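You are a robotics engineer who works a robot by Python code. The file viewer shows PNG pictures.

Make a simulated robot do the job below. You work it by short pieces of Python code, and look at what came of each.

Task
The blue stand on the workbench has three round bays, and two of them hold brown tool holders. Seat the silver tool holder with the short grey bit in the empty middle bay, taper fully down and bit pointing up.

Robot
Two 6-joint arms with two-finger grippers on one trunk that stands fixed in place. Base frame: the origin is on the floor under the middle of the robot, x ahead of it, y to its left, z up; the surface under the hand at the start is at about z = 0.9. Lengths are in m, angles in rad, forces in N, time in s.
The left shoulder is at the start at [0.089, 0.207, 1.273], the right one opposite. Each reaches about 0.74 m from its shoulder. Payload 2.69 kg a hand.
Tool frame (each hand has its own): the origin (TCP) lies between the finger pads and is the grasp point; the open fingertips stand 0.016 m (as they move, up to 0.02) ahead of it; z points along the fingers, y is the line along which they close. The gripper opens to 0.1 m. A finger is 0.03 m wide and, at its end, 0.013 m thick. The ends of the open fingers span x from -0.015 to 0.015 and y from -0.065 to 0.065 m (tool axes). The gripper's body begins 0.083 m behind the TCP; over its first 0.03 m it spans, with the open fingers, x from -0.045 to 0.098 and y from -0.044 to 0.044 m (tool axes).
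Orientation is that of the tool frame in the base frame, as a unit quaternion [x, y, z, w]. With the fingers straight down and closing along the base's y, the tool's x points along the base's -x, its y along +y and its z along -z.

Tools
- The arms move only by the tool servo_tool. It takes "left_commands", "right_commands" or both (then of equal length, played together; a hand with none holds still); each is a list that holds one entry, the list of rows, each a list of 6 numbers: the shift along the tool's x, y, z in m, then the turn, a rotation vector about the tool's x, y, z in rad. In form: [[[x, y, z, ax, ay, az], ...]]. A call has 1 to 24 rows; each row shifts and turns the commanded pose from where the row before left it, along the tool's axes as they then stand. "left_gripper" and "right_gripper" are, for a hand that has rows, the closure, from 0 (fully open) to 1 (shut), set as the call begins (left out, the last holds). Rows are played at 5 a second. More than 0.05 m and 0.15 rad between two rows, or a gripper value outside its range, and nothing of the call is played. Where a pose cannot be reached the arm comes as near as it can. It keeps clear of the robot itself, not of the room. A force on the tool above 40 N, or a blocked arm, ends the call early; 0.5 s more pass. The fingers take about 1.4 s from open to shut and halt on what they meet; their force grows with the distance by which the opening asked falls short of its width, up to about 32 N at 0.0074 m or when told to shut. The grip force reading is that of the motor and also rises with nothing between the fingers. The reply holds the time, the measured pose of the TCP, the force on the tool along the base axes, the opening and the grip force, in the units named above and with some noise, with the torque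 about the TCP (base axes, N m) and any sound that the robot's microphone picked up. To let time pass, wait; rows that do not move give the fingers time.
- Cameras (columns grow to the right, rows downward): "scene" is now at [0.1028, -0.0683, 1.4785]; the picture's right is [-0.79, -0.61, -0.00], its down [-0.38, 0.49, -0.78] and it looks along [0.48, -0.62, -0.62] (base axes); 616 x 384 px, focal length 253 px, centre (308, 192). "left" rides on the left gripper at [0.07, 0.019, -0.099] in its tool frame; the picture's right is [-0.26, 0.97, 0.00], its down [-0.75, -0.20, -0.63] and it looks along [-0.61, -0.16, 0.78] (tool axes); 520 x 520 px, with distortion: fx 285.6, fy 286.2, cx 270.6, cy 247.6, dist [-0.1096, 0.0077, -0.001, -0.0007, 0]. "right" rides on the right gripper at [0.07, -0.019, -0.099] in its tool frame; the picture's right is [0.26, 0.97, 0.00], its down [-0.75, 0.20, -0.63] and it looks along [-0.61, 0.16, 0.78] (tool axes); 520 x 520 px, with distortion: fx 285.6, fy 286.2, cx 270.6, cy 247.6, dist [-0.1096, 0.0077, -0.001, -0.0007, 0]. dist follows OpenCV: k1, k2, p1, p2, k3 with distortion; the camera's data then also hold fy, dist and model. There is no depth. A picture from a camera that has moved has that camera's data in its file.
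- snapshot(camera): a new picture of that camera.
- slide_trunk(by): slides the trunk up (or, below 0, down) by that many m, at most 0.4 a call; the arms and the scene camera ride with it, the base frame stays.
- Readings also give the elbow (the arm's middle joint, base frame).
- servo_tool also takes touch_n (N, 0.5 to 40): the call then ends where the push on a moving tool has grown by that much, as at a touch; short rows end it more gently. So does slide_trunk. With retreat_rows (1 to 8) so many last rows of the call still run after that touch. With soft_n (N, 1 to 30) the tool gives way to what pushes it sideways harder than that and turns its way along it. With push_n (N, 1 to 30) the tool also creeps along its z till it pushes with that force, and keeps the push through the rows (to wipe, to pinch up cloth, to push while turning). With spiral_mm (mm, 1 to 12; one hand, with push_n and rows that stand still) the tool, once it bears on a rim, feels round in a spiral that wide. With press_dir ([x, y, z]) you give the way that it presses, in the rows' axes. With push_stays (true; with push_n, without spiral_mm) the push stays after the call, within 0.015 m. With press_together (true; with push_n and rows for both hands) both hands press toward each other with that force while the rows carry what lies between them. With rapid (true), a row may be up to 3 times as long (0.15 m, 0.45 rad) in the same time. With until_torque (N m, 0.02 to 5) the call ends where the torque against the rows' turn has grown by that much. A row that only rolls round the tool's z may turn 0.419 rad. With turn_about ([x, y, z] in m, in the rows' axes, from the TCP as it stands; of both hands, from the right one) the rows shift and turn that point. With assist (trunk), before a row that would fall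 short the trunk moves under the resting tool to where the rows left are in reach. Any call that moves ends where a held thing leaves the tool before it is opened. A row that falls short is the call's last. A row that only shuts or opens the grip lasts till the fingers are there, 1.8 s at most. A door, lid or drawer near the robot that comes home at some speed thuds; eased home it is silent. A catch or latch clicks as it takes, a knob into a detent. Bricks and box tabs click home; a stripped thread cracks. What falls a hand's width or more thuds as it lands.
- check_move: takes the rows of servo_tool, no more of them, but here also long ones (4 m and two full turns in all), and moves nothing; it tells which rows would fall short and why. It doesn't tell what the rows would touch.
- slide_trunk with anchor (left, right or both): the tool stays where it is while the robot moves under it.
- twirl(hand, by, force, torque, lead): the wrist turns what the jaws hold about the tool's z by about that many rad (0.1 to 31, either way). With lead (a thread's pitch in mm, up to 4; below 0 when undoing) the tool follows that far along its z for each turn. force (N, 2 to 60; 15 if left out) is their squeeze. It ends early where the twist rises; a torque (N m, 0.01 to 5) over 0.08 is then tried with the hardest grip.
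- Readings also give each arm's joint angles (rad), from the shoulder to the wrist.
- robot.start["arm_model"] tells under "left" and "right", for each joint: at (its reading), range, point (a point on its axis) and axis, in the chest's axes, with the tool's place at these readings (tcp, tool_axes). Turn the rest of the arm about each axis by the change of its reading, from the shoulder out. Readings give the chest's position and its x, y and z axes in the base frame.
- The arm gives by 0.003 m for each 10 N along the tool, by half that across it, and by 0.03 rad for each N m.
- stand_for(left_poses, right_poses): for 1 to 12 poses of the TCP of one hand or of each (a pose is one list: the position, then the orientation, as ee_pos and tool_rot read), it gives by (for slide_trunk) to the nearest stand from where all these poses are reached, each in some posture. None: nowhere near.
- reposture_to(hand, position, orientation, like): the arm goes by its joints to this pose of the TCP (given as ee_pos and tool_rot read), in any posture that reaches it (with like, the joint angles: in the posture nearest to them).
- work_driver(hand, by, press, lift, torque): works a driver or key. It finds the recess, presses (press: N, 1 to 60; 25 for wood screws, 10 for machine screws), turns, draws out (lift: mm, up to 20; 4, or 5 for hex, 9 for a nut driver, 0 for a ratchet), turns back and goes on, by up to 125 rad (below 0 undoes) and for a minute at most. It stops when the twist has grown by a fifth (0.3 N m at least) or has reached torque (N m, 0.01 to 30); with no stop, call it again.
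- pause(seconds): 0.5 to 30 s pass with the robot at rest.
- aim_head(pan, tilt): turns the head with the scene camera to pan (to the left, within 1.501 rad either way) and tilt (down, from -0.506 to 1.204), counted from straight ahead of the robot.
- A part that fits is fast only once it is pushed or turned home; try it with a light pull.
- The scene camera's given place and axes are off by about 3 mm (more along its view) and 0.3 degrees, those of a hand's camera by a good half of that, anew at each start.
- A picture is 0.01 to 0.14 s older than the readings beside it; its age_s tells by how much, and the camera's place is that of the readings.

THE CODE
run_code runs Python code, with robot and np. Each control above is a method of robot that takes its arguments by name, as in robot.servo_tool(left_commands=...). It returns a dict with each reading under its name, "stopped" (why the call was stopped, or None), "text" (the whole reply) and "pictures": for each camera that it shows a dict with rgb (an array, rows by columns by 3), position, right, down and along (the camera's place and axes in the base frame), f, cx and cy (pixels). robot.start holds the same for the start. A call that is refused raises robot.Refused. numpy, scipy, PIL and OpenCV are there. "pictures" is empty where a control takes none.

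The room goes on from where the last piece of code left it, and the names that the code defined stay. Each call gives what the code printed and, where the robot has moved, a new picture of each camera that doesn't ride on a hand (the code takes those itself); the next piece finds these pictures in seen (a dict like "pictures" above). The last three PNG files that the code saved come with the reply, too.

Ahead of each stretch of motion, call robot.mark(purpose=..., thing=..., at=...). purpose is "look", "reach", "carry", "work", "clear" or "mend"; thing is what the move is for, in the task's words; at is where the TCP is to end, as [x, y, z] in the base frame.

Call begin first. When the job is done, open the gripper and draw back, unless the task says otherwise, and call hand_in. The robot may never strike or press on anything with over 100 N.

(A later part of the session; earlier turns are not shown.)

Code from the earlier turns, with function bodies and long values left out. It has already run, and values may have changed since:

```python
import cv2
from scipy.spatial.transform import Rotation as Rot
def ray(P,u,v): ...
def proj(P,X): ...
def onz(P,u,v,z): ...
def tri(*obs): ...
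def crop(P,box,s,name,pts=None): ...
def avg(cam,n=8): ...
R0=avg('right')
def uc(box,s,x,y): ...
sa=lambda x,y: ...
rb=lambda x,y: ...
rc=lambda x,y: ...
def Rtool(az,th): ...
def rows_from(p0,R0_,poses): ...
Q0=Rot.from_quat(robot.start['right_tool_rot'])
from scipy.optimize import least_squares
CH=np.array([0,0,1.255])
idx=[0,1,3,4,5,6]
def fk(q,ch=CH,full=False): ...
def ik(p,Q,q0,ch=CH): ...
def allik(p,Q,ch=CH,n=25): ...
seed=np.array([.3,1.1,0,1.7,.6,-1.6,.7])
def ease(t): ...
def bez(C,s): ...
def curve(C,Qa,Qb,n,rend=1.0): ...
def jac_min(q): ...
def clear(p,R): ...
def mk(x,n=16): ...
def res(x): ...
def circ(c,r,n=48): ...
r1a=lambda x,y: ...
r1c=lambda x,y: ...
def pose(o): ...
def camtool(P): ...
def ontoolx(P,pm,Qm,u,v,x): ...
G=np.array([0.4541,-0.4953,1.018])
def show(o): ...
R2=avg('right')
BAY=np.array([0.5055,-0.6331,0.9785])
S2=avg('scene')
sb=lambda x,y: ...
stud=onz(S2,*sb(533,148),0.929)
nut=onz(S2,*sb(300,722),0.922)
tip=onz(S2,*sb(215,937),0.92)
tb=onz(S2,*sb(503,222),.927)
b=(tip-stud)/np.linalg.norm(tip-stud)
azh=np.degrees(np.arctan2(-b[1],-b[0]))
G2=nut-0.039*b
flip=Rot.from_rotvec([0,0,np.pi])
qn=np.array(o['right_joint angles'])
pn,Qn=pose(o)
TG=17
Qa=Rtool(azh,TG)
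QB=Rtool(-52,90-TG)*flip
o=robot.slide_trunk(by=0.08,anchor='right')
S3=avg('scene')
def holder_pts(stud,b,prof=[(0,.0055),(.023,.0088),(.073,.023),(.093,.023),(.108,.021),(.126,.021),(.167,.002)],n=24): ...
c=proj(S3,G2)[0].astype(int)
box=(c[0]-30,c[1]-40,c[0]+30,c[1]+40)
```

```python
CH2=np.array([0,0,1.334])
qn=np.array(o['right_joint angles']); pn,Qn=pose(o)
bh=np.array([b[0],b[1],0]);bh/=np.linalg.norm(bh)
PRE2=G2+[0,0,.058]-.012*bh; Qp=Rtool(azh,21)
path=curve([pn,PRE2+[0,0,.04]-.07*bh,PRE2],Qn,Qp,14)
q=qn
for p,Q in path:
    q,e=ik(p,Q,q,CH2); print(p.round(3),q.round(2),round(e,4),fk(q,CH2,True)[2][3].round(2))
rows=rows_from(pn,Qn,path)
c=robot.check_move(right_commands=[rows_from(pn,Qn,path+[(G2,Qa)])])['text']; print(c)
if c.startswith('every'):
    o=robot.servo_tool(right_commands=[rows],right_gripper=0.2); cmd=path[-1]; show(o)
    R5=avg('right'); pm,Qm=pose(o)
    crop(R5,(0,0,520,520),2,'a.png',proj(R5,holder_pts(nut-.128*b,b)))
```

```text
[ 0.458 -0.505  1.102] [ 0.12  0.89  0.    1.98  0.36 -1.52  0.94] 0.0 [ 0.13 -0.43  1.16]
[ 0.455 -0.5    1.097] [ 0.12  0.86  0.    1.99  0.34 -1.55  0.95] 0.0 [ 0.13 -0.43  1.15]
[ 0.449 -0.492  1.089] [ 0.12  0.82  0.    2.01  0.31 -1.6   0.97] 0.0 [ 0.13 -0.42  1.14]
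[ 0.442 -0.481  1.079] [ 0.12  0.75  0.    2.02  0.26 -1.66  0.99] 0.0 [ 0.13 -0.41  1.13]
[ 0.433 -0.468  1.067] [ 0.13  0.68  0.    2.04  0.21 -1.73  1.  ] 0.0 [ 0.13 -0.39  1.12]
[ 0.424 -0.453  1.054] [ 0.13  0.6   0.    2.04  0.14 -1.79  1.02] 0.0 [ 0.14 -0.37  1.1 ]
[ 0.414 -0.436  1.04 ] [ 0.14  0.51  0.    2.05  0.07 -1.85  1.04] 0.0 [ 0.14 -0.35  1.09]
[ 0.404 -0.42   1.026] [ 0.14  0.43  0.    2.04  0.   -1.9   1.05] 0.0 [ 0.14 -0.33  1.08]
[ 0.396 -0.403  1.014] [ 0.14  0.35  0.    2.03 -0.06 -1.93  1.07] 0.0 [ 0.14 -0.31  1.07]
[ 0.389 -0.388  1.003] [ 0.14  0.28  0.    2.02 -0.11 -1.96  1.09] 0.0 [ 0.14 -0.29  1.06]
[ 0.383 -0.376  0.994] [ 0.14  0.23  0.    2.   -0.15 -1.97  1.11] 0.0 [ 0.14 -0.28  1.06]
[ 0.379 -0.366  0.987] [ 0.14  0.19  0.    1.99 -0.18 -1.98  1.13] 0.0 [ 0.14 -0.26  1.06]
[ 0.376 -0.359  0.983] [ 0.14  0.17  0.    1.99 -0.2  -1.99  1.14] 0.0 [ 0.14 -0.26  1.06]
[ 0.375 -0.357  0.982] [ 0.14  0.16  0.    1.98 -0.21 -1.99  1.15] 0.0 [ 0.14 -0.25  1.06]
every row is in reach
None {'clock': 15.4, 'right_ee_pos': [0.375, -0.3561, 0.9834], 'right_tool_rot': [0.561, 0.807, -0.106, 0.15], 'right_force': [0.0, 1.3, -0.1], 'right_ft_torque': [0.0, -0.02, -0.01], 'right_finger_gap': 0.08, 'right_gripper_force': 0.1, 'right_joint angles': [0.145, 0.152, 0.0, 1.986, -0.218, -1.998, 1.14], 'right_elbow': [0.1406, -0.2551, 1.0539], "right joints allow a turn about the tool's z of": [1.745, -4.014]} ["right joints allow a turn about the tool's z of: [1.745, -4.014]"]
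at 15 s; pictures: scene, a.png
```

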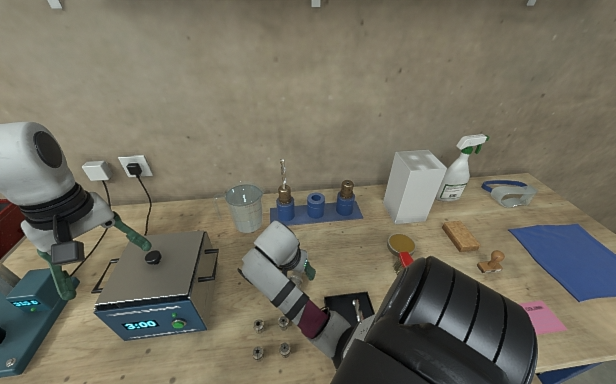

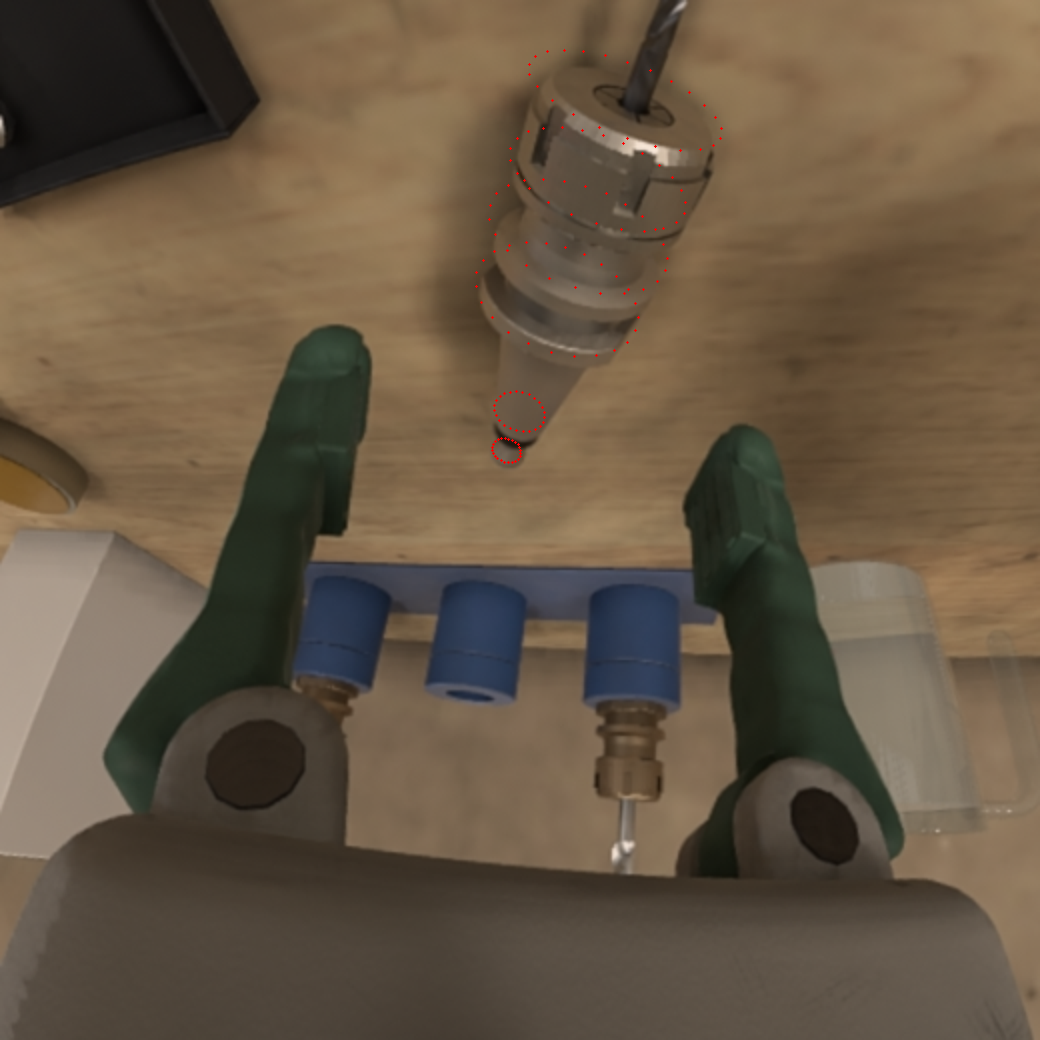

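```python
def enh(P,g=1.7):
    Q=dict(P); Q['rgb']=np.clip((P['rgb'].astype(float)-20)*g,0,255).astype(np.uint8); return Q
crop(enh(R5),(210,0,390,250),5,'a.png')
crop(enh(R2),(200,0,370,280),5,'b.png')
```

```text
at 15 s; pictures: a.png, b.png
```

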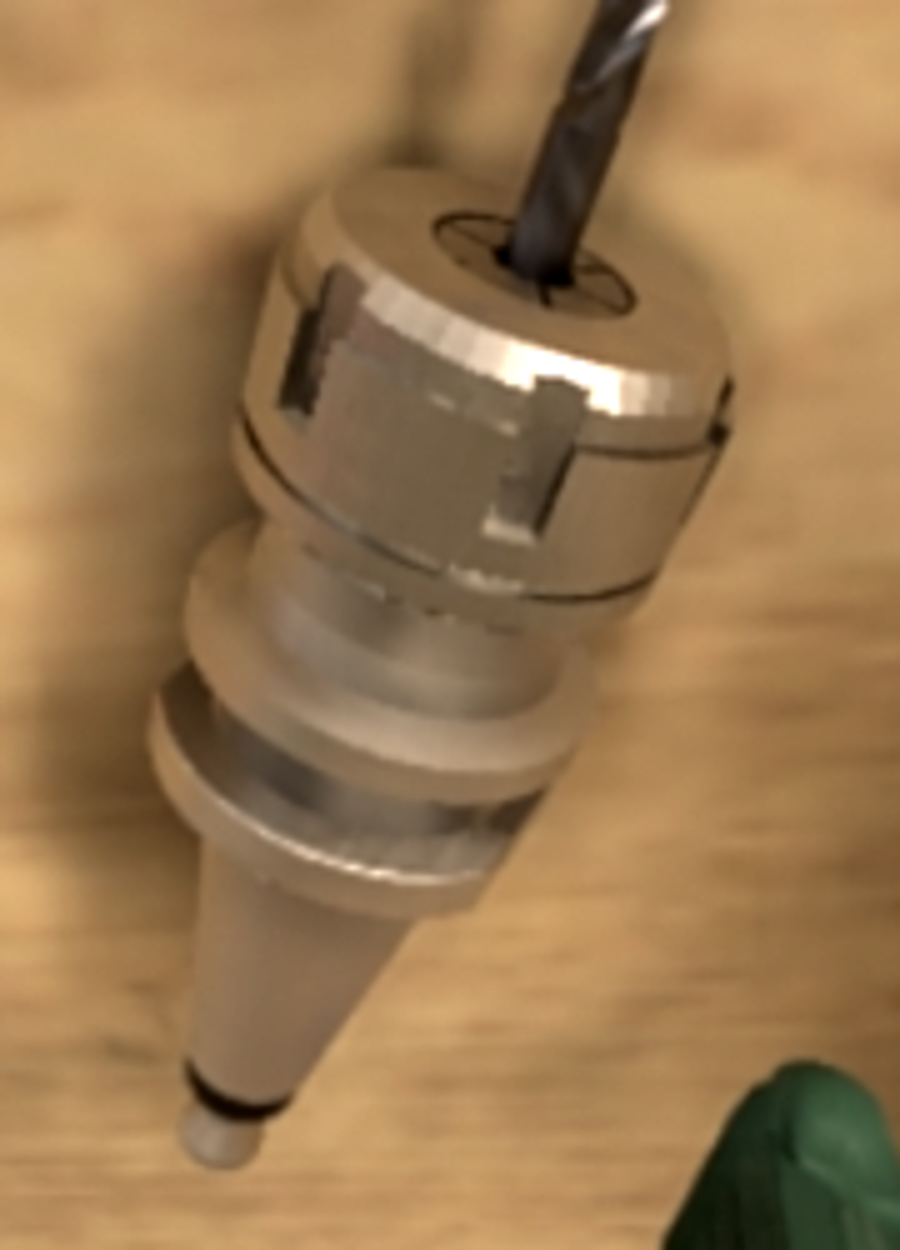

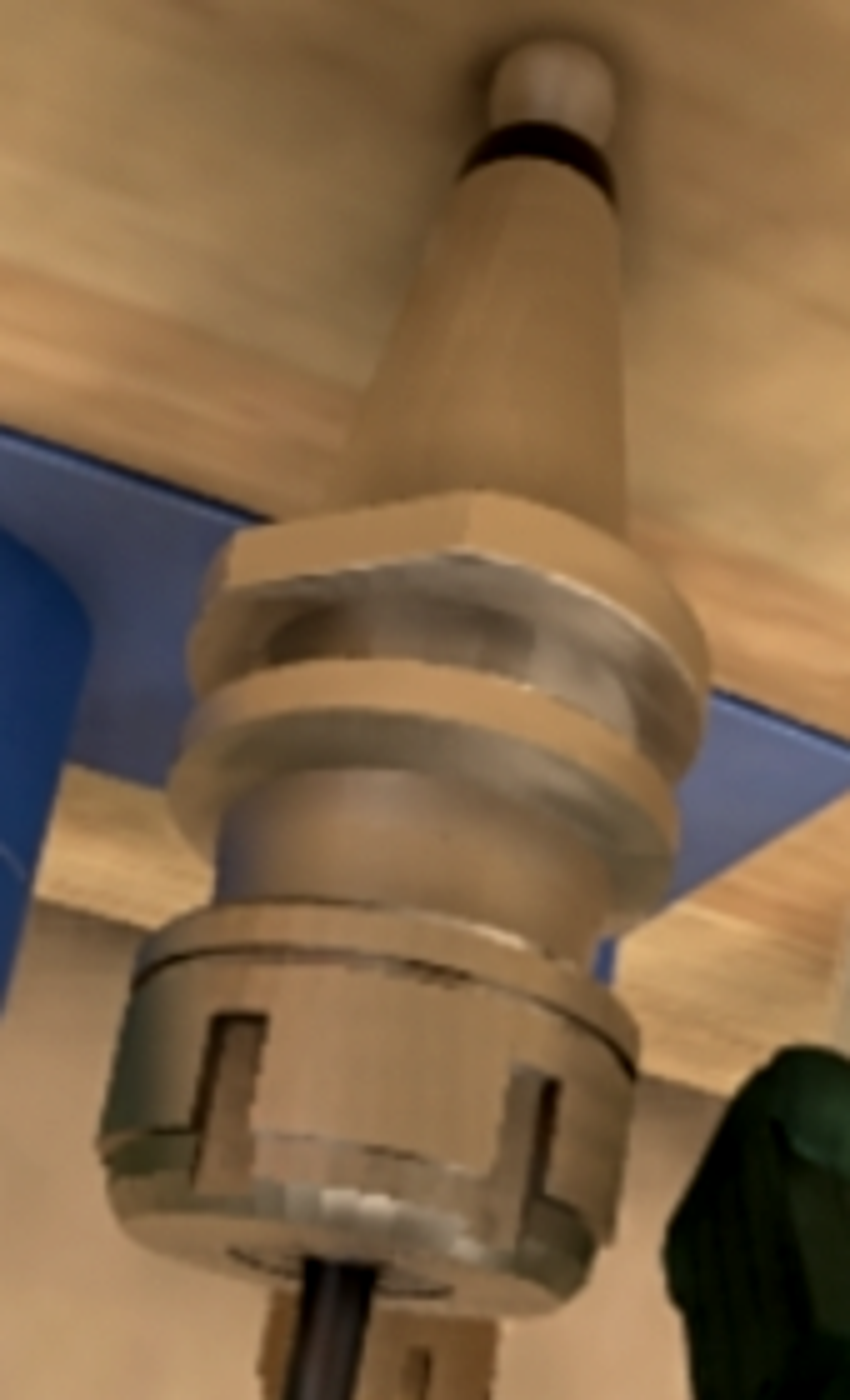

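```python
M2={'lb':[(470,490),(560,508),(640,553),(700,630),(215,565)],'lt':[(470,552),(560,575),(640,625),(690,680),(190,650)],
'ub':[(215,695),(300,663),(380,658),(480,672),(580,712),(650,765)],'ut':[(168,790),(230,730),(330,707),(420,712),(520,738),(620,795),(672,870)],
'nl':[(135,985),(200,952),(300,945),(420,965),(520,998),(600,1040),(635,1075)],'br':[(462,180),(500,158),(545,156),(590,175),(615,208)],'co':[(228,1250),(455,1292),(290,1276),(400,1294)]}
M5={'co':[(432,228),(470,212),(600,258),(637,300),(600,318),(520,305),(460,268)],'nl':[(238,412),(275,475),(350,535),(440,575),(540,600),(600,597),(652,578)],
'ut':[(187,600),(215,660),(290,715),(380,755),(470,770),(550,757),(595,700)],'lt':[(160,715),(200,780),(270,840),(340,868),(400,880),(460,877)],
'lb':[(150,750),(190,825),(260,878),(340,908),(410,918),(465,910)],'br':[(190,1065),(210,1090),(250,1105),(288,1100)]}
M2={k:np.array([uc((200,0),5,*p) for p in v]) for k,v in M2.items()}; M5={k:np.array([uc((210,0),5,*p) for p in v]) for k,v in M5.items()}
names=['lb','lt','ub','ut','nl','br','co']; pr0=np.array([[.073,.023],[.079,.023],[.089,.022],[.093,.022],[.111,.021],[.022,.009],[.128,.009]])
def cres(P,M,st,bb,pr):
    out=[]
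    for k,v in M.items():
        c=proj(P,holder_pts(st,bb,[pr[names.index(k)]],180)); t=np.roll(c,-1,0)-np.roll(c,1,0); t/=np.linalg.norm(t,axis=1)[:,None]
        for p in v:
            i=np.argmin(np.linalg.norm(c-p,axis=1)); d=p-c[i]; out.append(d[0]*t[i,1]-d[1]*t[i,0])
    return np.array(out)
def dirv(a,e): return np.array([np.cos(a)*np.cos(e),np.sin(a)*np.cos(e),np.sin(e)])
def f(x):
    pr=x[5:].reshape(-1,2); bb=dirv(x[3],x[4])
    return np.r_[cres(R2,M2,np.array([G[0],G[1],.9]),np.array([0,0,1.]),pr),cres(R5,M5,x[:3]-.089*bb,bb,pr),(pr-pr0).ravel()*300]
s=least_squares(f,np.r_[G2,np.arctan2(b[1],b[0]),-.05,pr0.ravel()],x_scale=np.r_[[.001]*3,.01,.01,[.001]*14],loss='soft_l1')
PR=s.x[5:].reshape(-1,2); print(s.x[:3],np.degrees(s.x[3])-180,np.degrees(s.x[4]),dict(zip(names,PR.round(4).tolist())),np.abs(s.fun).mean())
C5=s.x[:3]; b5=dirv(*s.x[3:5]); print(G2, camtool(R5)[0],pm,cmd[0])
crop(enh(R5),(210,0,390,250),5,'a.png',proj(R5,holder_pts(C5-.089*b5,b5,PR,48)))
```

```text
[ 0.3756 -0.352   0.9207] -70.21028962947258 -4.163205513510092 {'lb': [0.0726, 0.0229], 'lt': [0.0783, 0.023], 'ub': [0.0875, 0.0217], 'ut': [0.0921, 0.0222], 'nl': [0.111, 0.0215], 'br': [0.0219, 0.0092], 'co': [0.1299, 0.0095]} 0.3104567214988485
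[ 0.3712 -0.346   0.9241] [ 0.3768 -0.3582  0.9831] [ 0.375  -0.3561  0.9834] [ 0.3754 -0.3572  0.9821]
at 15 s; pictures: a.png
```

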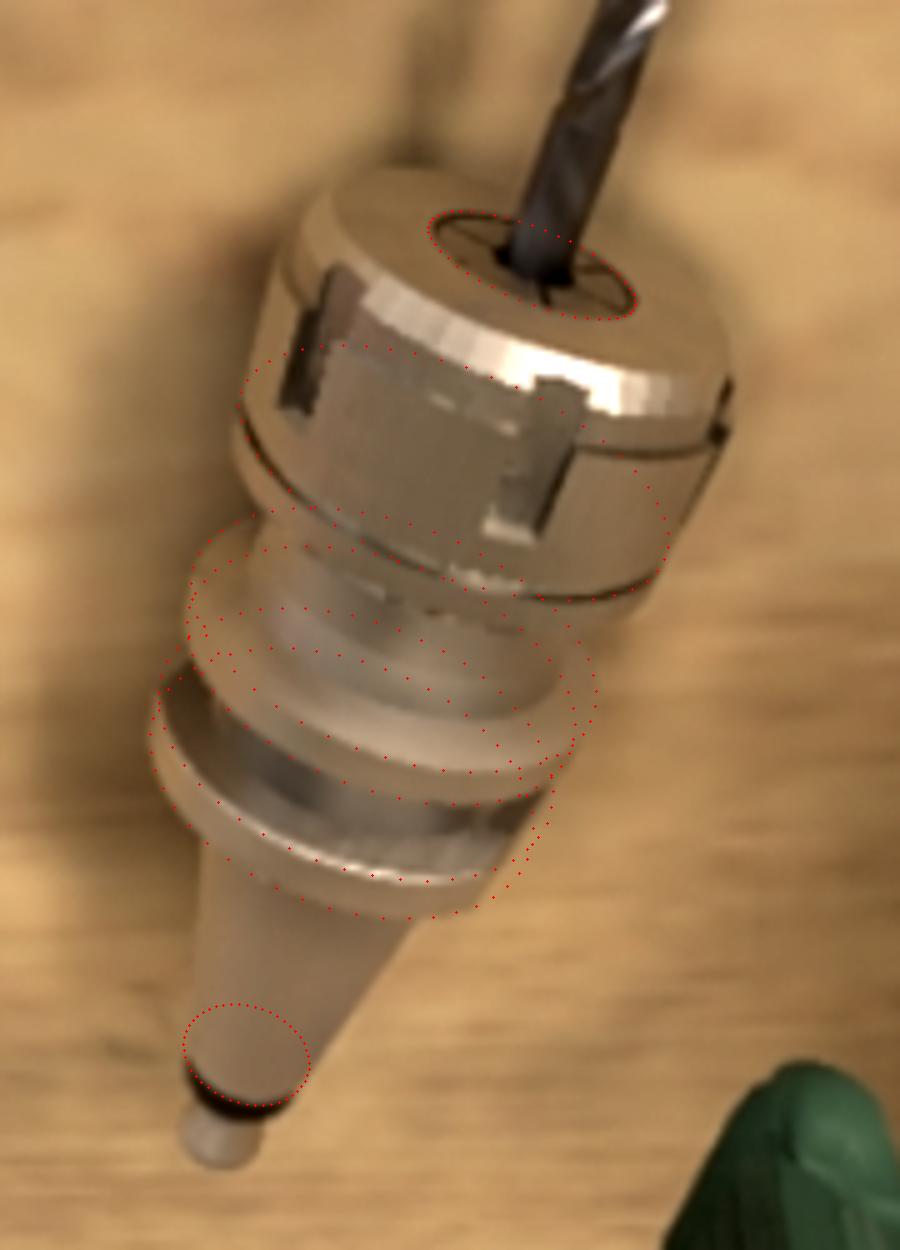

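```python
azh=-70.0; TG=19; Qa=Rtool(azh,TG)
G2=np.array([0.3749,-0.3503,0.9235])
st=np.mean([camtool(R5)[0],pm,cmd[0]],0)
path=curve([st,G2+[0,0,.025],G2],cmd[1],Qa,9)
rows=rows_from(st,cmd[1],path)
c=robot.check_move(right_commands=[rows])['text']; print(c)
if c.startswith('every'):
    robot.mark(purpose='mend',thing='silver tool holder',at=G2.tolist())
    o=robot.servo_tool(right_commands=[rows],right_gripper=0.3,touch_n=8); cmd=path[-1]; show(o)
    R6=avg('right'); pm,Qm=pose(o); print(camtool(R6)[0])
    crop(R6,(0,0,520,520),2,'a.png',proj(R6,np.vstack([holder_pts(C5-.089*b5,b5,PR,48),pm])))
```

```text
every row is in reach
None {'clock': 18.5, 'right_ee_pos': [0.374, -0.35, 0.9228], 'right_tool_rot': [0.567, 0.808, -0.095, 0.133], 'right_force': [-1.0, -0.8, -0.1], 'right_ft_torque': [-0.02, -0.01, -0.01], 'right_finger_gap': 0.0702, 'right_gripper_force': 0.0, 'right_joint angles': [0.084, 0.11, 0.0, 1.817, -0.206, -1.787, 1.189], 'right_elbow': [0.1211, -0.2457, 1.0491], "right joints allow a turn about the tool's z of": [1.745, -4.189]} ["right joints allow a turn about the tool's z of: [1.745, -4.189]"]
[ 0.3752 -0.3504  0.9232]
at 18 s; pictures: scene, a.png
```

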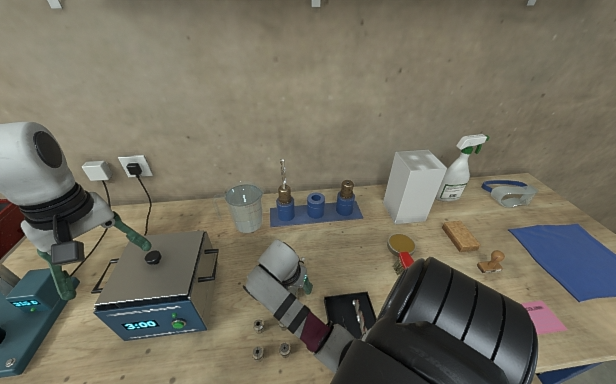

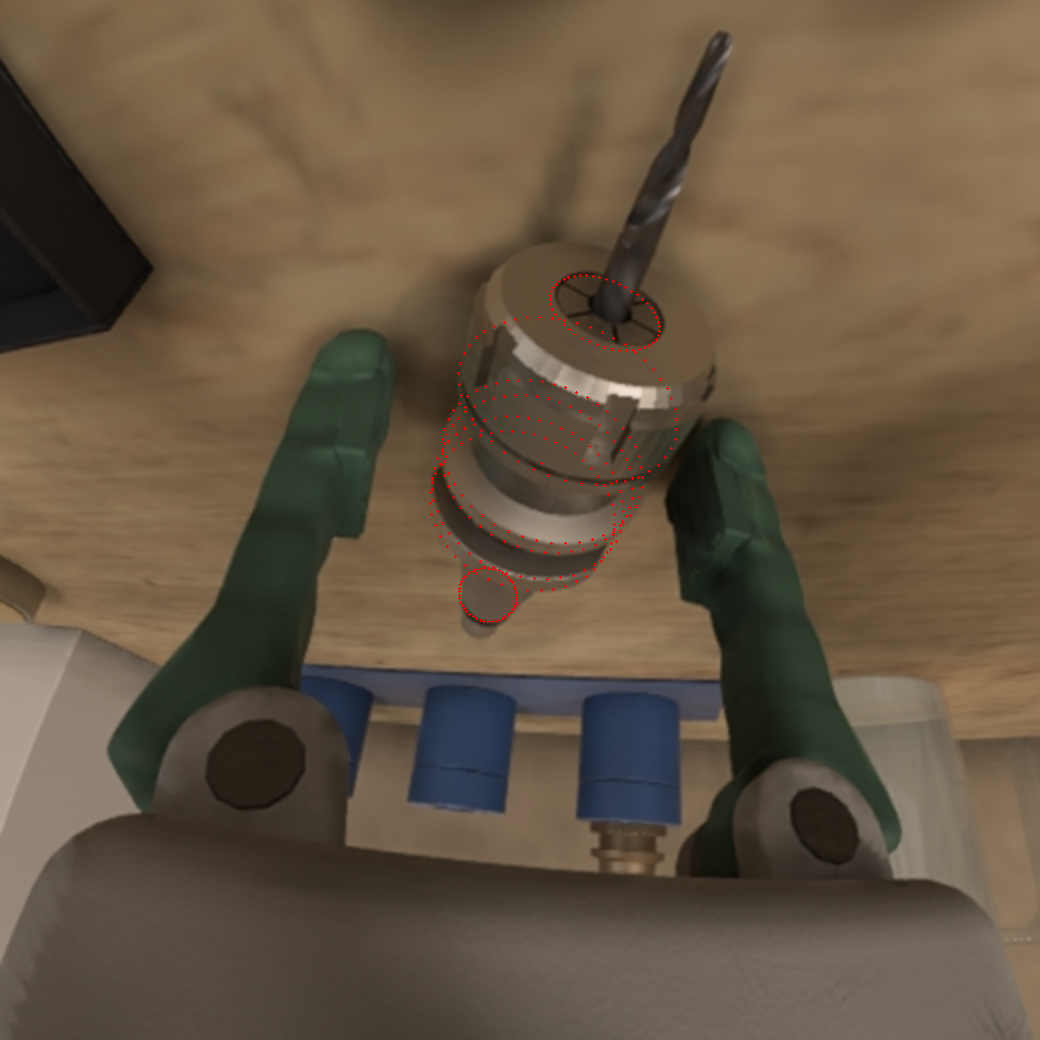

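```python
o=robot.servo_tool(right_commands=[[[0]*6]],right_gripper=1.0)
show(o)
R7=avg('right'); pm,Qm=pose(o)
crop(enh(R7),(130,0,420,340),4,'a.png')
```

```text
None {'clock': 19.9, 'right_ee_pos': [0.3744, -0.3501, 0.9232], 'right_tool_rot': [0.566, 0.807, -0.096, 0.138], 'right_force': [0.6, -0.1, 1.4], 'right_mean force': [-0.1, 0.0, 0.21], 'right_ft_torque': [0.0, 0.05, 0.03], 'right_finger_gap': 0.0421, 'right_gripper_force': 31.0, 'right_joint angles': [0.084, 0.106, 0.0, 1.817, -0.216, -1.782, 1.187], 'right_elbow': [0.1237, -0.2433, 1.0506], "right joints allow a turn about the tool's z of": [1.745, -4.189]} ["right joints allow a turn about the tool's z of: [1.745, -4.189]"]
at 20 s; pictures: scene, a.png
```

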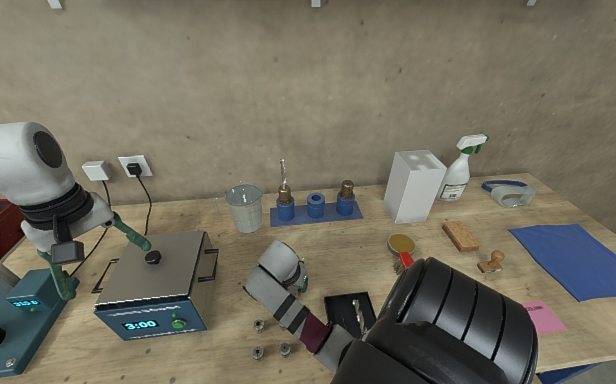

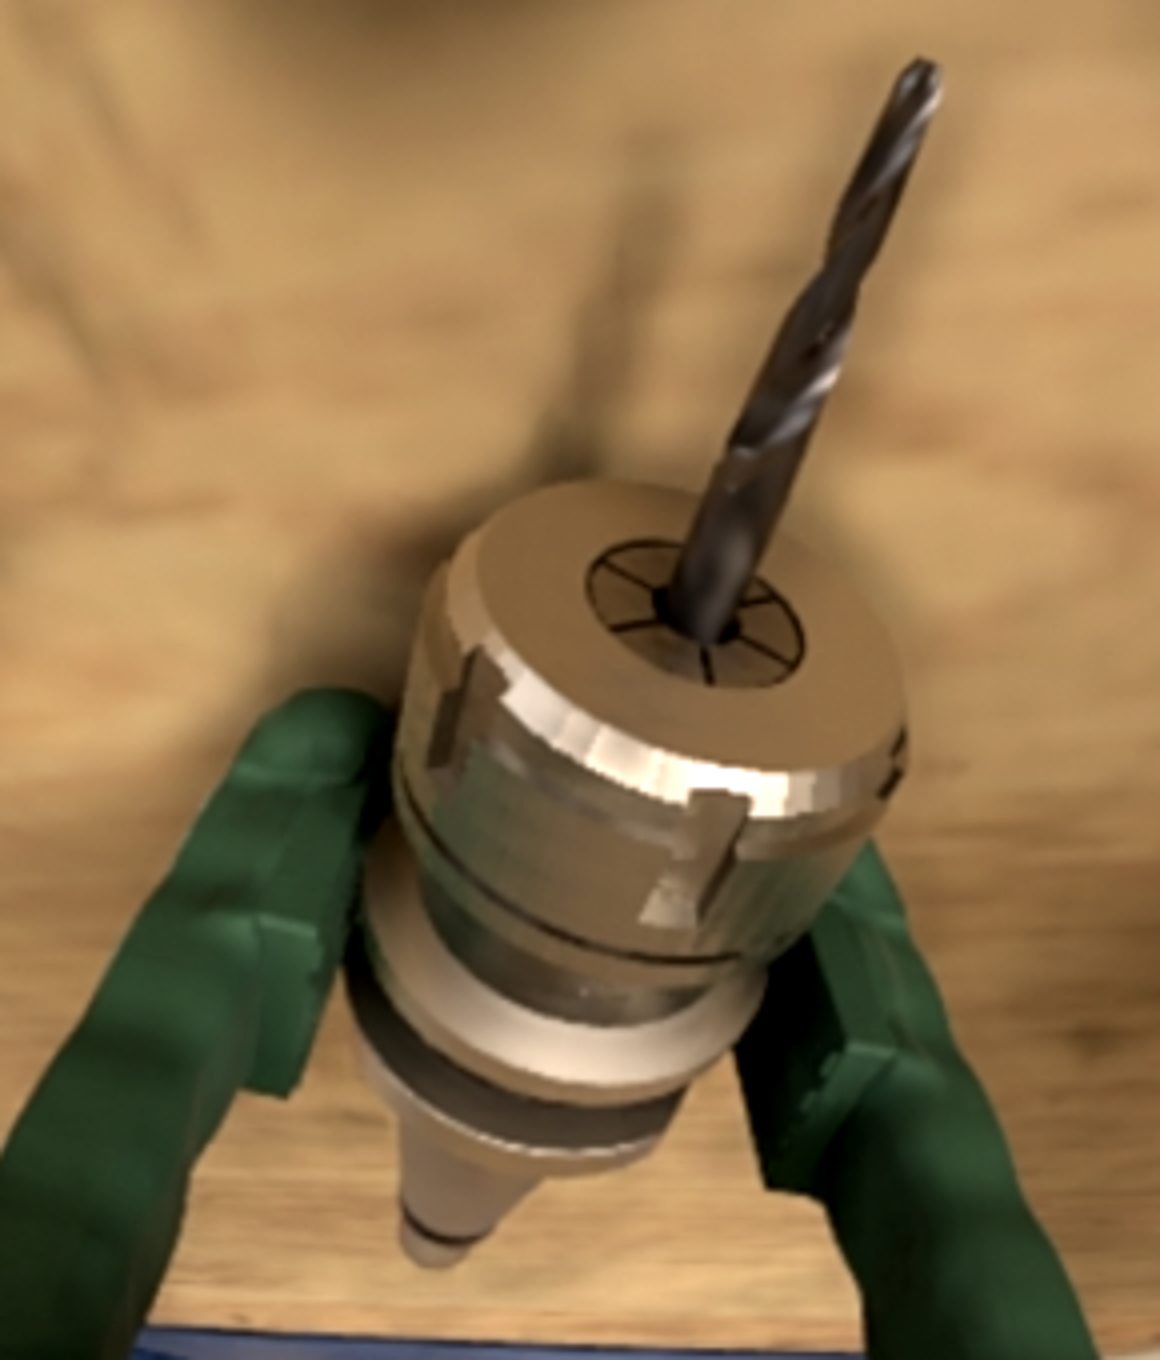

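```python
robot.mark(purpose='carry',thing='silver tool holder',at=[BAY[0],BAY[1],0.995])
L1=G2+[0,0,.014]
path=curve([G2,L1],Qa,Qa,5)
o=robot.servo_tool(right_commands=[rows_from(G2,Qa,path)+[[0]*6]*3]); cmd=path[-1]; show(o)
R8=avg('right'); pm,Qm=pose(o)
def shift(Pa,Pb,box):
    a=cv2.cvtColor(Pa['rgb'],cv2.COLOR_RGB2GRAY).astype(np.float32); b_=cv2.cvtColor(Pb['rgb'],cv2.COLOR_RGB2GRAY).astype(np.float32)
    m=12;s=8
    t=cv2.resize(a[box[1]:box[3],box[0]:box[2]],None,fx=s,fy=s,interpolation=cv2.INTER_CUBIC)
    w=cv2.resize(b_[box[1]-m:box[3]+m,box[0]-m:box[2]+m],None,fx=s,fy=s,interpolation=cv2.INTER_CUBIC)
    _,mx,_,l=cv2.minMaxLoc(cv2.matchTemplate(w,t,cv2.TM_CCOEFF_NORMED)); return np.array(l)/s-m,round(mx,2)
print('collet',shift(R7,R8,(272,130,336,176)),'tip',shift(R7,R8,(345,12,370,45)))
crop(enh(R8),(130,0,420,340),4,'a.png')
```

```text
None {'clock': 22.2, 'right_ee_pos': [0.3743, -0.3515, 0.9381], 'right_tool_rot': [0.566, 0.808, -0.096, 0.136], 'right_force': [0.4, -0.9, -4.8], 'right_mean force': [-0.29, 0.24, -5.2], 'right_ft_torque': [-0.01, 0.0, -0.01], 'right_finger_gap': 0.0421, 'right_gripper_force': 31.0, 'right_joint angles': [0.096, 0.113, 0.0, 1.868, -0.211, -1.847, 1.176], 'right_elbow': [0.1246, -0.245, 1.0505], "right joints allow a turn about the tool's z of": [1.745, -4.189]} ["right joints allow a turn about the tool's z of: [1.745, -4.189]"]
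collet (array([0., 0.]), 0.99) tip (array([ 0.   , -0.125]), 0.99)
at 22 s; pictures: scene, a.png
```

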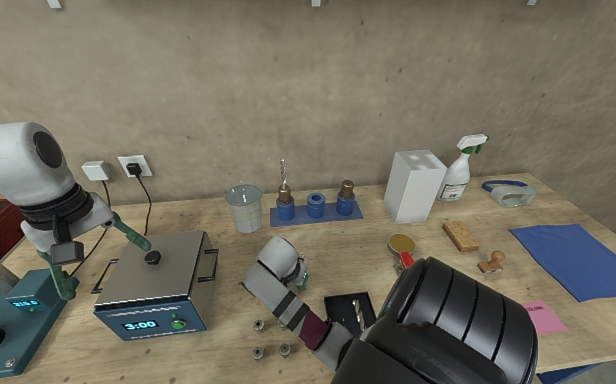

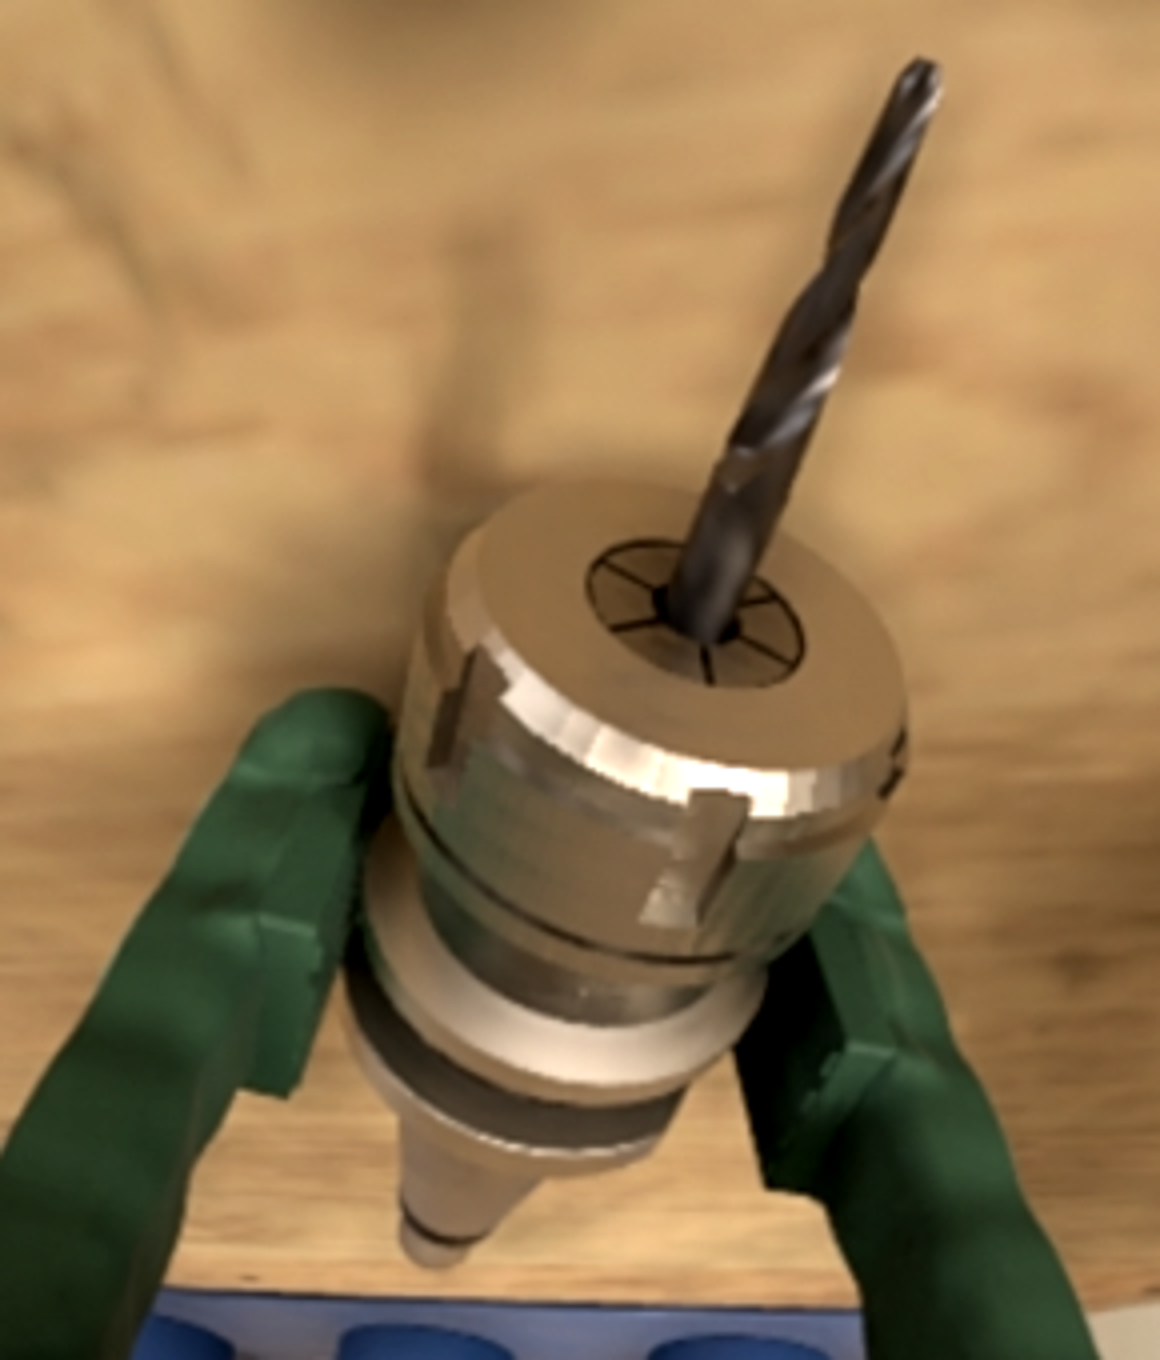

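```python
M8={'co':[(587,585),(600,555),(650,540),(760,583),(795,620),(803,650),(785,678),(750,688),(710,685),(610,628)],
'nl':[(402,775),(430,835),(490,895),(580,940),(680,961),(735,958)],
'ut':[(363,880),(380,945),(440,1015),(520,1068),(600,1087),(680,1075),(740,1035),(764,990)],
'lt':[(347,980),(375,1060),(440,1115),(520,1147),(600,1153),(650,1140)],
'br':[(401,1210),(420,1230),(455,1241),(485,1238)]}
M8={k:np.array([uc((130,0),4,*p) for p in v]) for k,v in M8.items()}
# nominal camera in the tool frame
M0=np.array([R0['right'],R0['down'],R0['along']])@Q0.as_matrix()
CT=dict(R8); CT.update(position=np.array([.0695,-.019,-.0995]),right=M0[0],down=M0[1],along=M0[2])
tipuv=np.array(uc((130,0),4,925,66)); studuv=np.array(uc((130,0),4,435,1236))
def f(x):
    bb=dirv(x[3],x[4]); st_=x[:3]-.089*bb
    return np.r_[cres(CT,M8,st_,bb,PR),proj(CT,st_+x[5]*bb)[0]-tipuv,proj(CT,st_)[0]-studuv]
s=least_squares(f,[0,0,0,0,-.27,.168],x_scale=[.001]*3+[.01,.01,.001],loss='soft_l1'); print(s.x,np.degrees(s.x[3:5]),np.abs(s.fun).mean(),s.fun[-4:])
cT=s.x[:3]; bT=dirv(*s.x[3:5]); studT=cT-.089*bT
crop(enh(R8),(130,0,420,340),4,'a.png',proj(CT,holder_pts(studT,bT,list(PR)+[(0,.0055),(s.x[5],.001)],48)))
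print('bit length before', [ (z,proj(R2,[G[0],G[1],.9+z])[0].round(1)*2) for z in (.166,.168,.17)])
```

```text
[-0.0001 -0.0002  0.0018  0.0077 -0.2529  0.1701] [  0.4427 -14.4914] 0.4637034622743264 [ 0.0625  0.0262 -0.4016  1.5893]
bit length before [(0.166, array([503.4, 684.8])), (0.168, array([501.6, 695. ])), (0.17, array([499.8, 705. ]))]
at 22 s; pictures: a.png
```

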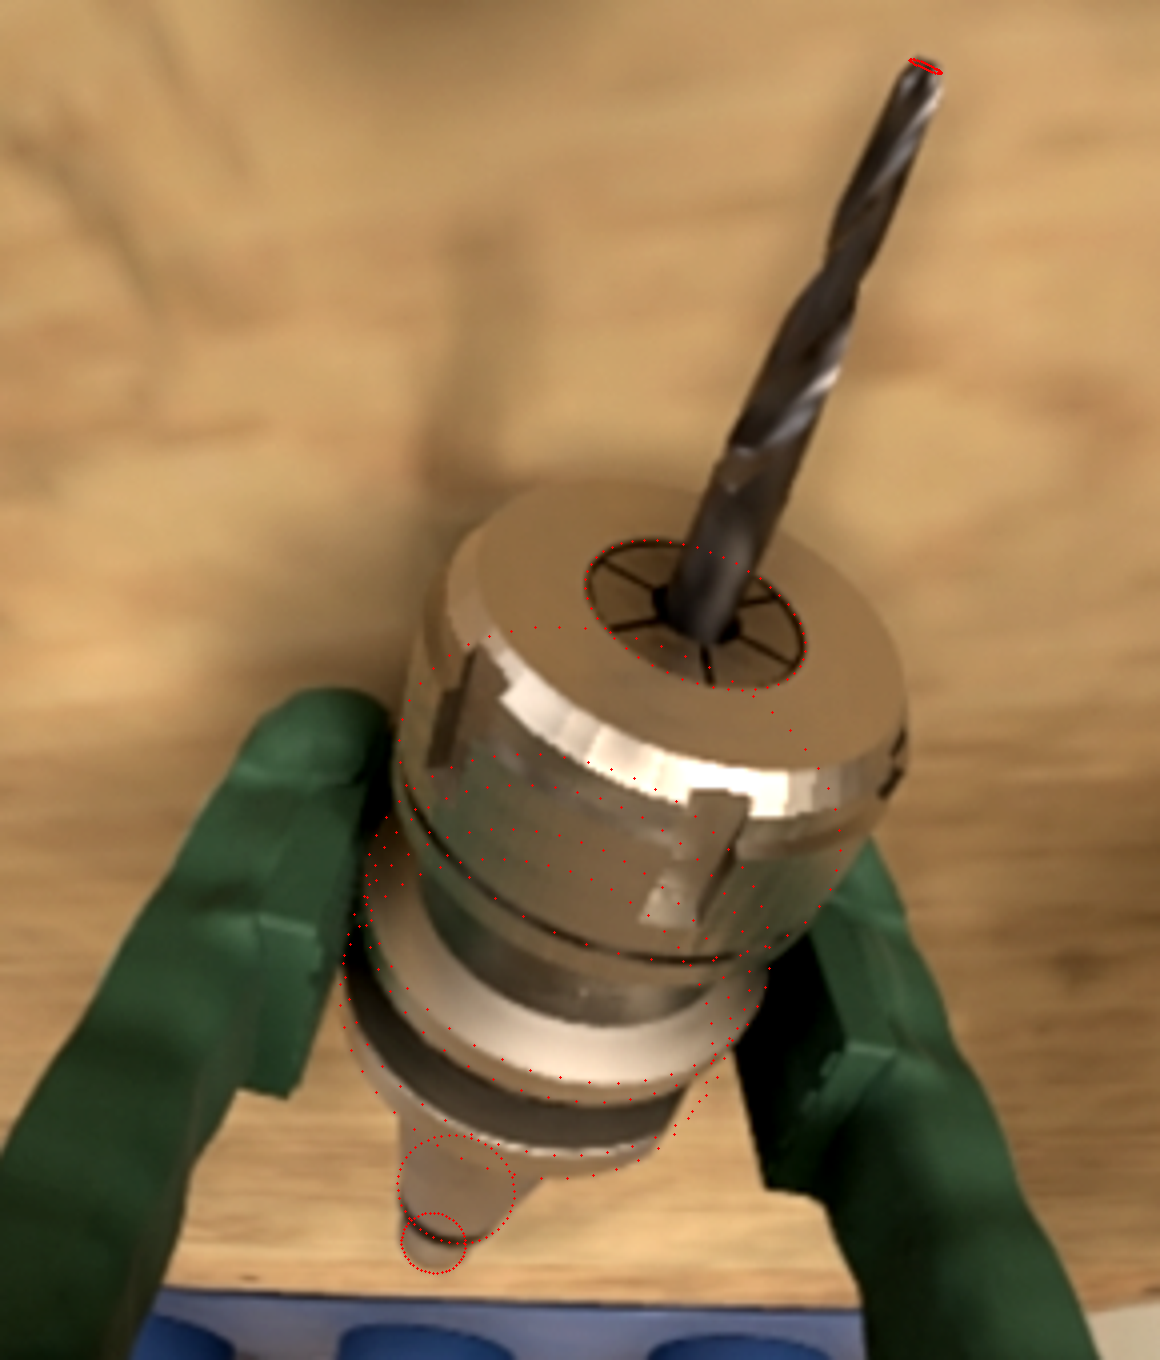

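```python
def upright(az,bT):
    Q=Rtool(az,75.5)*flip; v=Q.apply(bT); ax=np.cross(v,[0,0,1.]); return Rot.from_rotvec(ax/np.linalg.norm(ax)*np.arcsin(np.linalg.norm(ax)))*Q
QB=upright(-50,bT)
HOV=BAY+[0,0,.018]-QB.apply(studT); SEAT=BAY+[0,0,-.0726]-QB.apply(studT)
qa,e=ik(L1,Qa,o['right_joint angles'],CH2); qb,e2=ik(HOV,QB,[.2,.72,0,1.16,-.58,-.67,-1.72],CH2); print(qa,qb,e,e2,HOV,SEAT,(Qa.inv()*QB).magnitude())
HOLD=np.array([[*(studT+s_*bT),r_] for s_,r_ in[(0,.006),(.023,.009),(.05,.013),(.083,.024),(.118,.022),(.15,.003),(.17,.003)]])
BODY=np.array([[x,y,z,0.] for x in(-.045,.03,.11) for y in(-.05,.05) for z in(-.085,-.13)]+[[0,y,z,.012] for y in(-.032,.032) for z in(.008,-.03)])
ALL=np.vstack([HOLD,BODY])
CYL=[(.5055,-.6331,.032,.9785),(.4275,-.710,.032,1.035),(.582,-.5546,.032,1.035),(.582,-.5546,.006,1.145),(.66,-.435,.065,1.03),(.326,-.255,.015,.936),(.37,-.212,.015,.936),(.55,-.25,.05,1.05),(.25,-.37,.035,.925)]
def clr(p,R):
    W=ALL[:,:3]@R.T+p; d=[W[:,2]-.9-ALL[:,3]]
    for x,y,r_,zt in CYL:
        h=np.hypot(W[:,0]-x,W[:,1]-y)-r_; v=W[:,2]-zt
        d.append(np.where((h>0)&(v>0),np.hypot(h,v),np.maximum(h,v))-ALL[:,3])
    return np.min(d)
def mk2(x,us):
    a=np.zeros(7);b_=np.zeros(7);a[idx]=x[:6];b_[idx]=x[6:]
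    return np.array([bez([qa,qa+(qb-qa)/3+a,qa+(qb-qa)*2/3+b_,qb],u) for u in us])
us=np.linspace(0,1,21); need=np.minimum(.035,.011+.15*np.minimum(us,1-us))
def res2(x):
    qs=mk2(x,us); F=[fk(q,CH2) for q in qs]; P=np.array([f[0] for f in F])
    c=np.array([clr(*f) for f in F]); dr=np.array([cv2.Rodrigues(a[1].T@b[1])[0].ravel() for a,b in zip(F[:-1],F[1:])])
    return np.r_[.02*x,6*np.maximum(0,need-c),2*np.diff(P,axis=0).ravel(),.5*dr.ravel(),np.maximum(0,-1.9-qs[:,5]),np.maximum(0,.1-qs[:,1])]
s2=least_squares(res2,np.zeros(12),max_nfev=40); print(s2.x)
v=np.r_[.25,.5,.75,.92,np.ones(16),.92,.75,.5,.22]; tt=np.cumsum(v)/v.sum()
uu=np.linspace(0,1,200); F=[fk(q,CH2) for q in mk2(s2.x,uu)]
L=np.r_[0,np.cumsum([np.linalg.norm(cv2.Rodrigues(a[1].T@b[1])[0]) for a,b in zip(F[:-1],F[1:])])]; print(L[-1])
qs=mk2(s2.x,np.interp(tt*L[-1],L,uu)); path=[]
for q in qs:
    p,R,pts=fk(q,CH2,True); path.append((p,Rot.from_matrix(R))); print(p.round(3),(R@bT).round(2),q.round(2),round(jac_min(q),3),pts[3].round(2),round(clr(p,R),3))
rows=rows_from(L1,Qa,path)
print(np.linalg.norm(np.array(rows)[:,:3],axis=1).max(),np.linalg.norm(np.array(rows)[:,3:],axis=1).max())
print(robot.check_move(right_commands=[rows])['text'])
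print(robot.check_move(right_commands=[rows_from(L1,Qa,path[1::2]+[(SEAT,QB),(SEAT-[0,0,.008],QB)])])['text'])
```

```text
[ 0.0983  0.1191  0.      1.8576 -0.2006 -1.839   1.1816] [ 0.193   0.7255  0.      1.1801 -0.5812 -0.6769 -1.7206] 3.36708960770333e-09 9.288221637651325e-13 [ 0.5042 -0.6319  1.086 ] [ 0.5042 -0.6319  0.9954] 2.8998690540428984
[ 0.3526 -0.1421 -0.31   -0.3369 -0.6007 -0.1501  0.0482 -0.0879  0.3617 -0.3017 -0.6612 -0.2986]
3.393506216545571
[ 0.376 -0.353  0.939] [-0.36  0.93 -0.09] [ 0.11  0.12  0.    1.84 -0.22 -1.85  1.15] 0.112 [ 0.13 -0.25  1.05] 0.012
[ 0.379 -0.359  0.942] [-0.42  0.9  -0.11] [ 0.13  0.13  0.    1.81 -0.25 -1.86  1.07] 0.115 [ 0.14 -0.25  1.05] 0.015
[ 0.383 -0.368  0.947] [-0.5   0.86 -0.12] [ 0.17  0.13  0.    1.76 -0.29 -1.87  0.96] 0.119 [ 0.15 -0.25  1.06] 0.02
[ 0.387 -0.379  0.955] [-0.6   0.79 -0.13] [ 0.2   0.15  0.    1.71 -0.34 -1.89  0.82] 0.123 [ 0.16 -0.25  1.06] 0.028
[ 0.391 -0.391  0.966] [-0.7   0.7  -0.12] [ 0.23  0.16  0.    1.67 -0.39 -1.9   0.66] 0.128 [ 0.17 -0.25  1.06] 0.035
[ 0.396 -0.405  0.977] [-0.79  0.61 -0.09] [ 0.26  0.18  0.    1.63 -0.44 -1.9   0.5 ] 0.13 [ 0.17 -0.26  1.07] 0.043
[ 0.399 -0.419  0.989] [-0.86  0.51 -0.05] [ 0.28  0.2   0.    1.61 -0.49 -1.89  0.33] 0.13 [ 0.18 -0.26  1.07] 0.052
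[ 0.403 -0.433  1.001] [-0.91  0.4   0.01] [ 0.29  0.23  0.    1.58 -0.53 -1.88  0.17] 0.129 [ 0.18 -0.27  1.07] 0.062
[ 0.407 -0.448  1.013] [-0.95  0.3   0.08] [ 0.3   0.25  0.    1.57 -0.56 -1.85  0.  ] 0.128 [ 0.19 -0.28  1.08] 0.07
[ 0.412 -0.464  1.024] [-0.97  0.19  0.16] [ 0.3   0.28  0.    1.56 -0.59 -1.82 -0.16] 0.126 [ 0.19 -0.28  1.08] 0.073
[ 0.416 -0.479  1.035] [-0.96  0.09  0.25] [ 0.3   0.31  0.    1.55 -0.61 -1.77 -0.31] 0.125 [ 0.19 -0.29  1.08] 0.065
[ 0.421 -0.494  1.046] [-0.94  0.01  0.34] [ 0.29  0.34  0.    1.54 -0.63 -1.72 -0.46] 0.123 [ 0.19 -0.3   1.08] 0.059
[ 0.427 -0.509  1.056] [-0.9  -0.07  0.44] [ 0.29  0.37  0.    1.53 -0.65 -1.66 -0.61] 0.121 [ 0.18 -0.31  1.09] 0.052
[ 0.434 -0.523  1.066] [-0.84 -0.13  0.53] [ 0.28  0.41  0.    1.52 -0.66 -1.59 -0.75] 0.118 [ 0.18 -0.32  1.09] 0.046
[ 0.441 -0.537  1.074] [-0.76 -0.18  0.63] [ 0.26  0.44  0.    1.5  -0.66 -1.52 -0.88] 0.115 [ 0.18 -0.33  1.09] 0.041
[ 0.449 -0.55   1.081] [-0.67 -0.2   0.71] [ 0.25  0.48  0.    1.48 -0.66 -1.43 -1.01] 0.112 [ 0.17 -0.34  1.09] 0.037
[ 0.458 -0.563  1.087] [-0.57 -0.21  0.79] [ 0.24  0.51  0.    1.46 -0.66 -1.34 -1.13] 0.108 [ 0.17 -0.35  1.1 ] 0.035
[ 0.467 -0.575  1.092] [-0.47 -0.2   0.86] [ 0.23  0.55  0.    1.43 -0.66 -1.24 -1.25] 0.103 [ 0.16 -0.36  1.1 ] 0.034
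[ 0.477 -0.587  1.094] [-0.36 -0.18  0.92] [ 0.22  0.59  0.    1.39 -0.65 -1.14 -1.36] 0.098 [ 0.16 -0.37  1.11] 0.037
[ 0.486 -0.599  1.095] [-0.25 -0.14  0.96] [ 0.21  0.62  0.    1.35 -0.63 -1.02 -1.47] 0.091 [ 0.16 -0.38  1.11] 0.027
[ 0.494 -0.611  1.093] [-0.15 -0.09  0.98] [ 0.2   0.66  0.    1.29 -0.62 -0.9  -1.57] 0.083 [ 0.15 -0.39  1.12] 0.02
[ 0.5   -0.621  1.09 ] [-0.07 -0.05  1.  ] [ 0.2   0.69  0.    1.24 -0.6  -0.79 -1.64] 0.075 [ 0.15 -0.39  1.12] 0.016
[ 0.503 -0.628  1.087] [-0.02 -0.01  1.  ] [ 0.19  0.72  0.    1.2  -0.59 -0.71 -1.7 ] 0.069 [ 0.15 -0.4   1.13] 0.013
[ 0.504 -0.632  1.086] [0. 0. 1.] [ 0.19  0.73  0.    1.18 -0.58 -0.68 -1.72] 0.066 [ 0.15 -0.4   1.13] 0.012
0.019680514650988003 0.1630731712596013
every row is in reach
every row is in reach
at 22 s; pictures: scene
```

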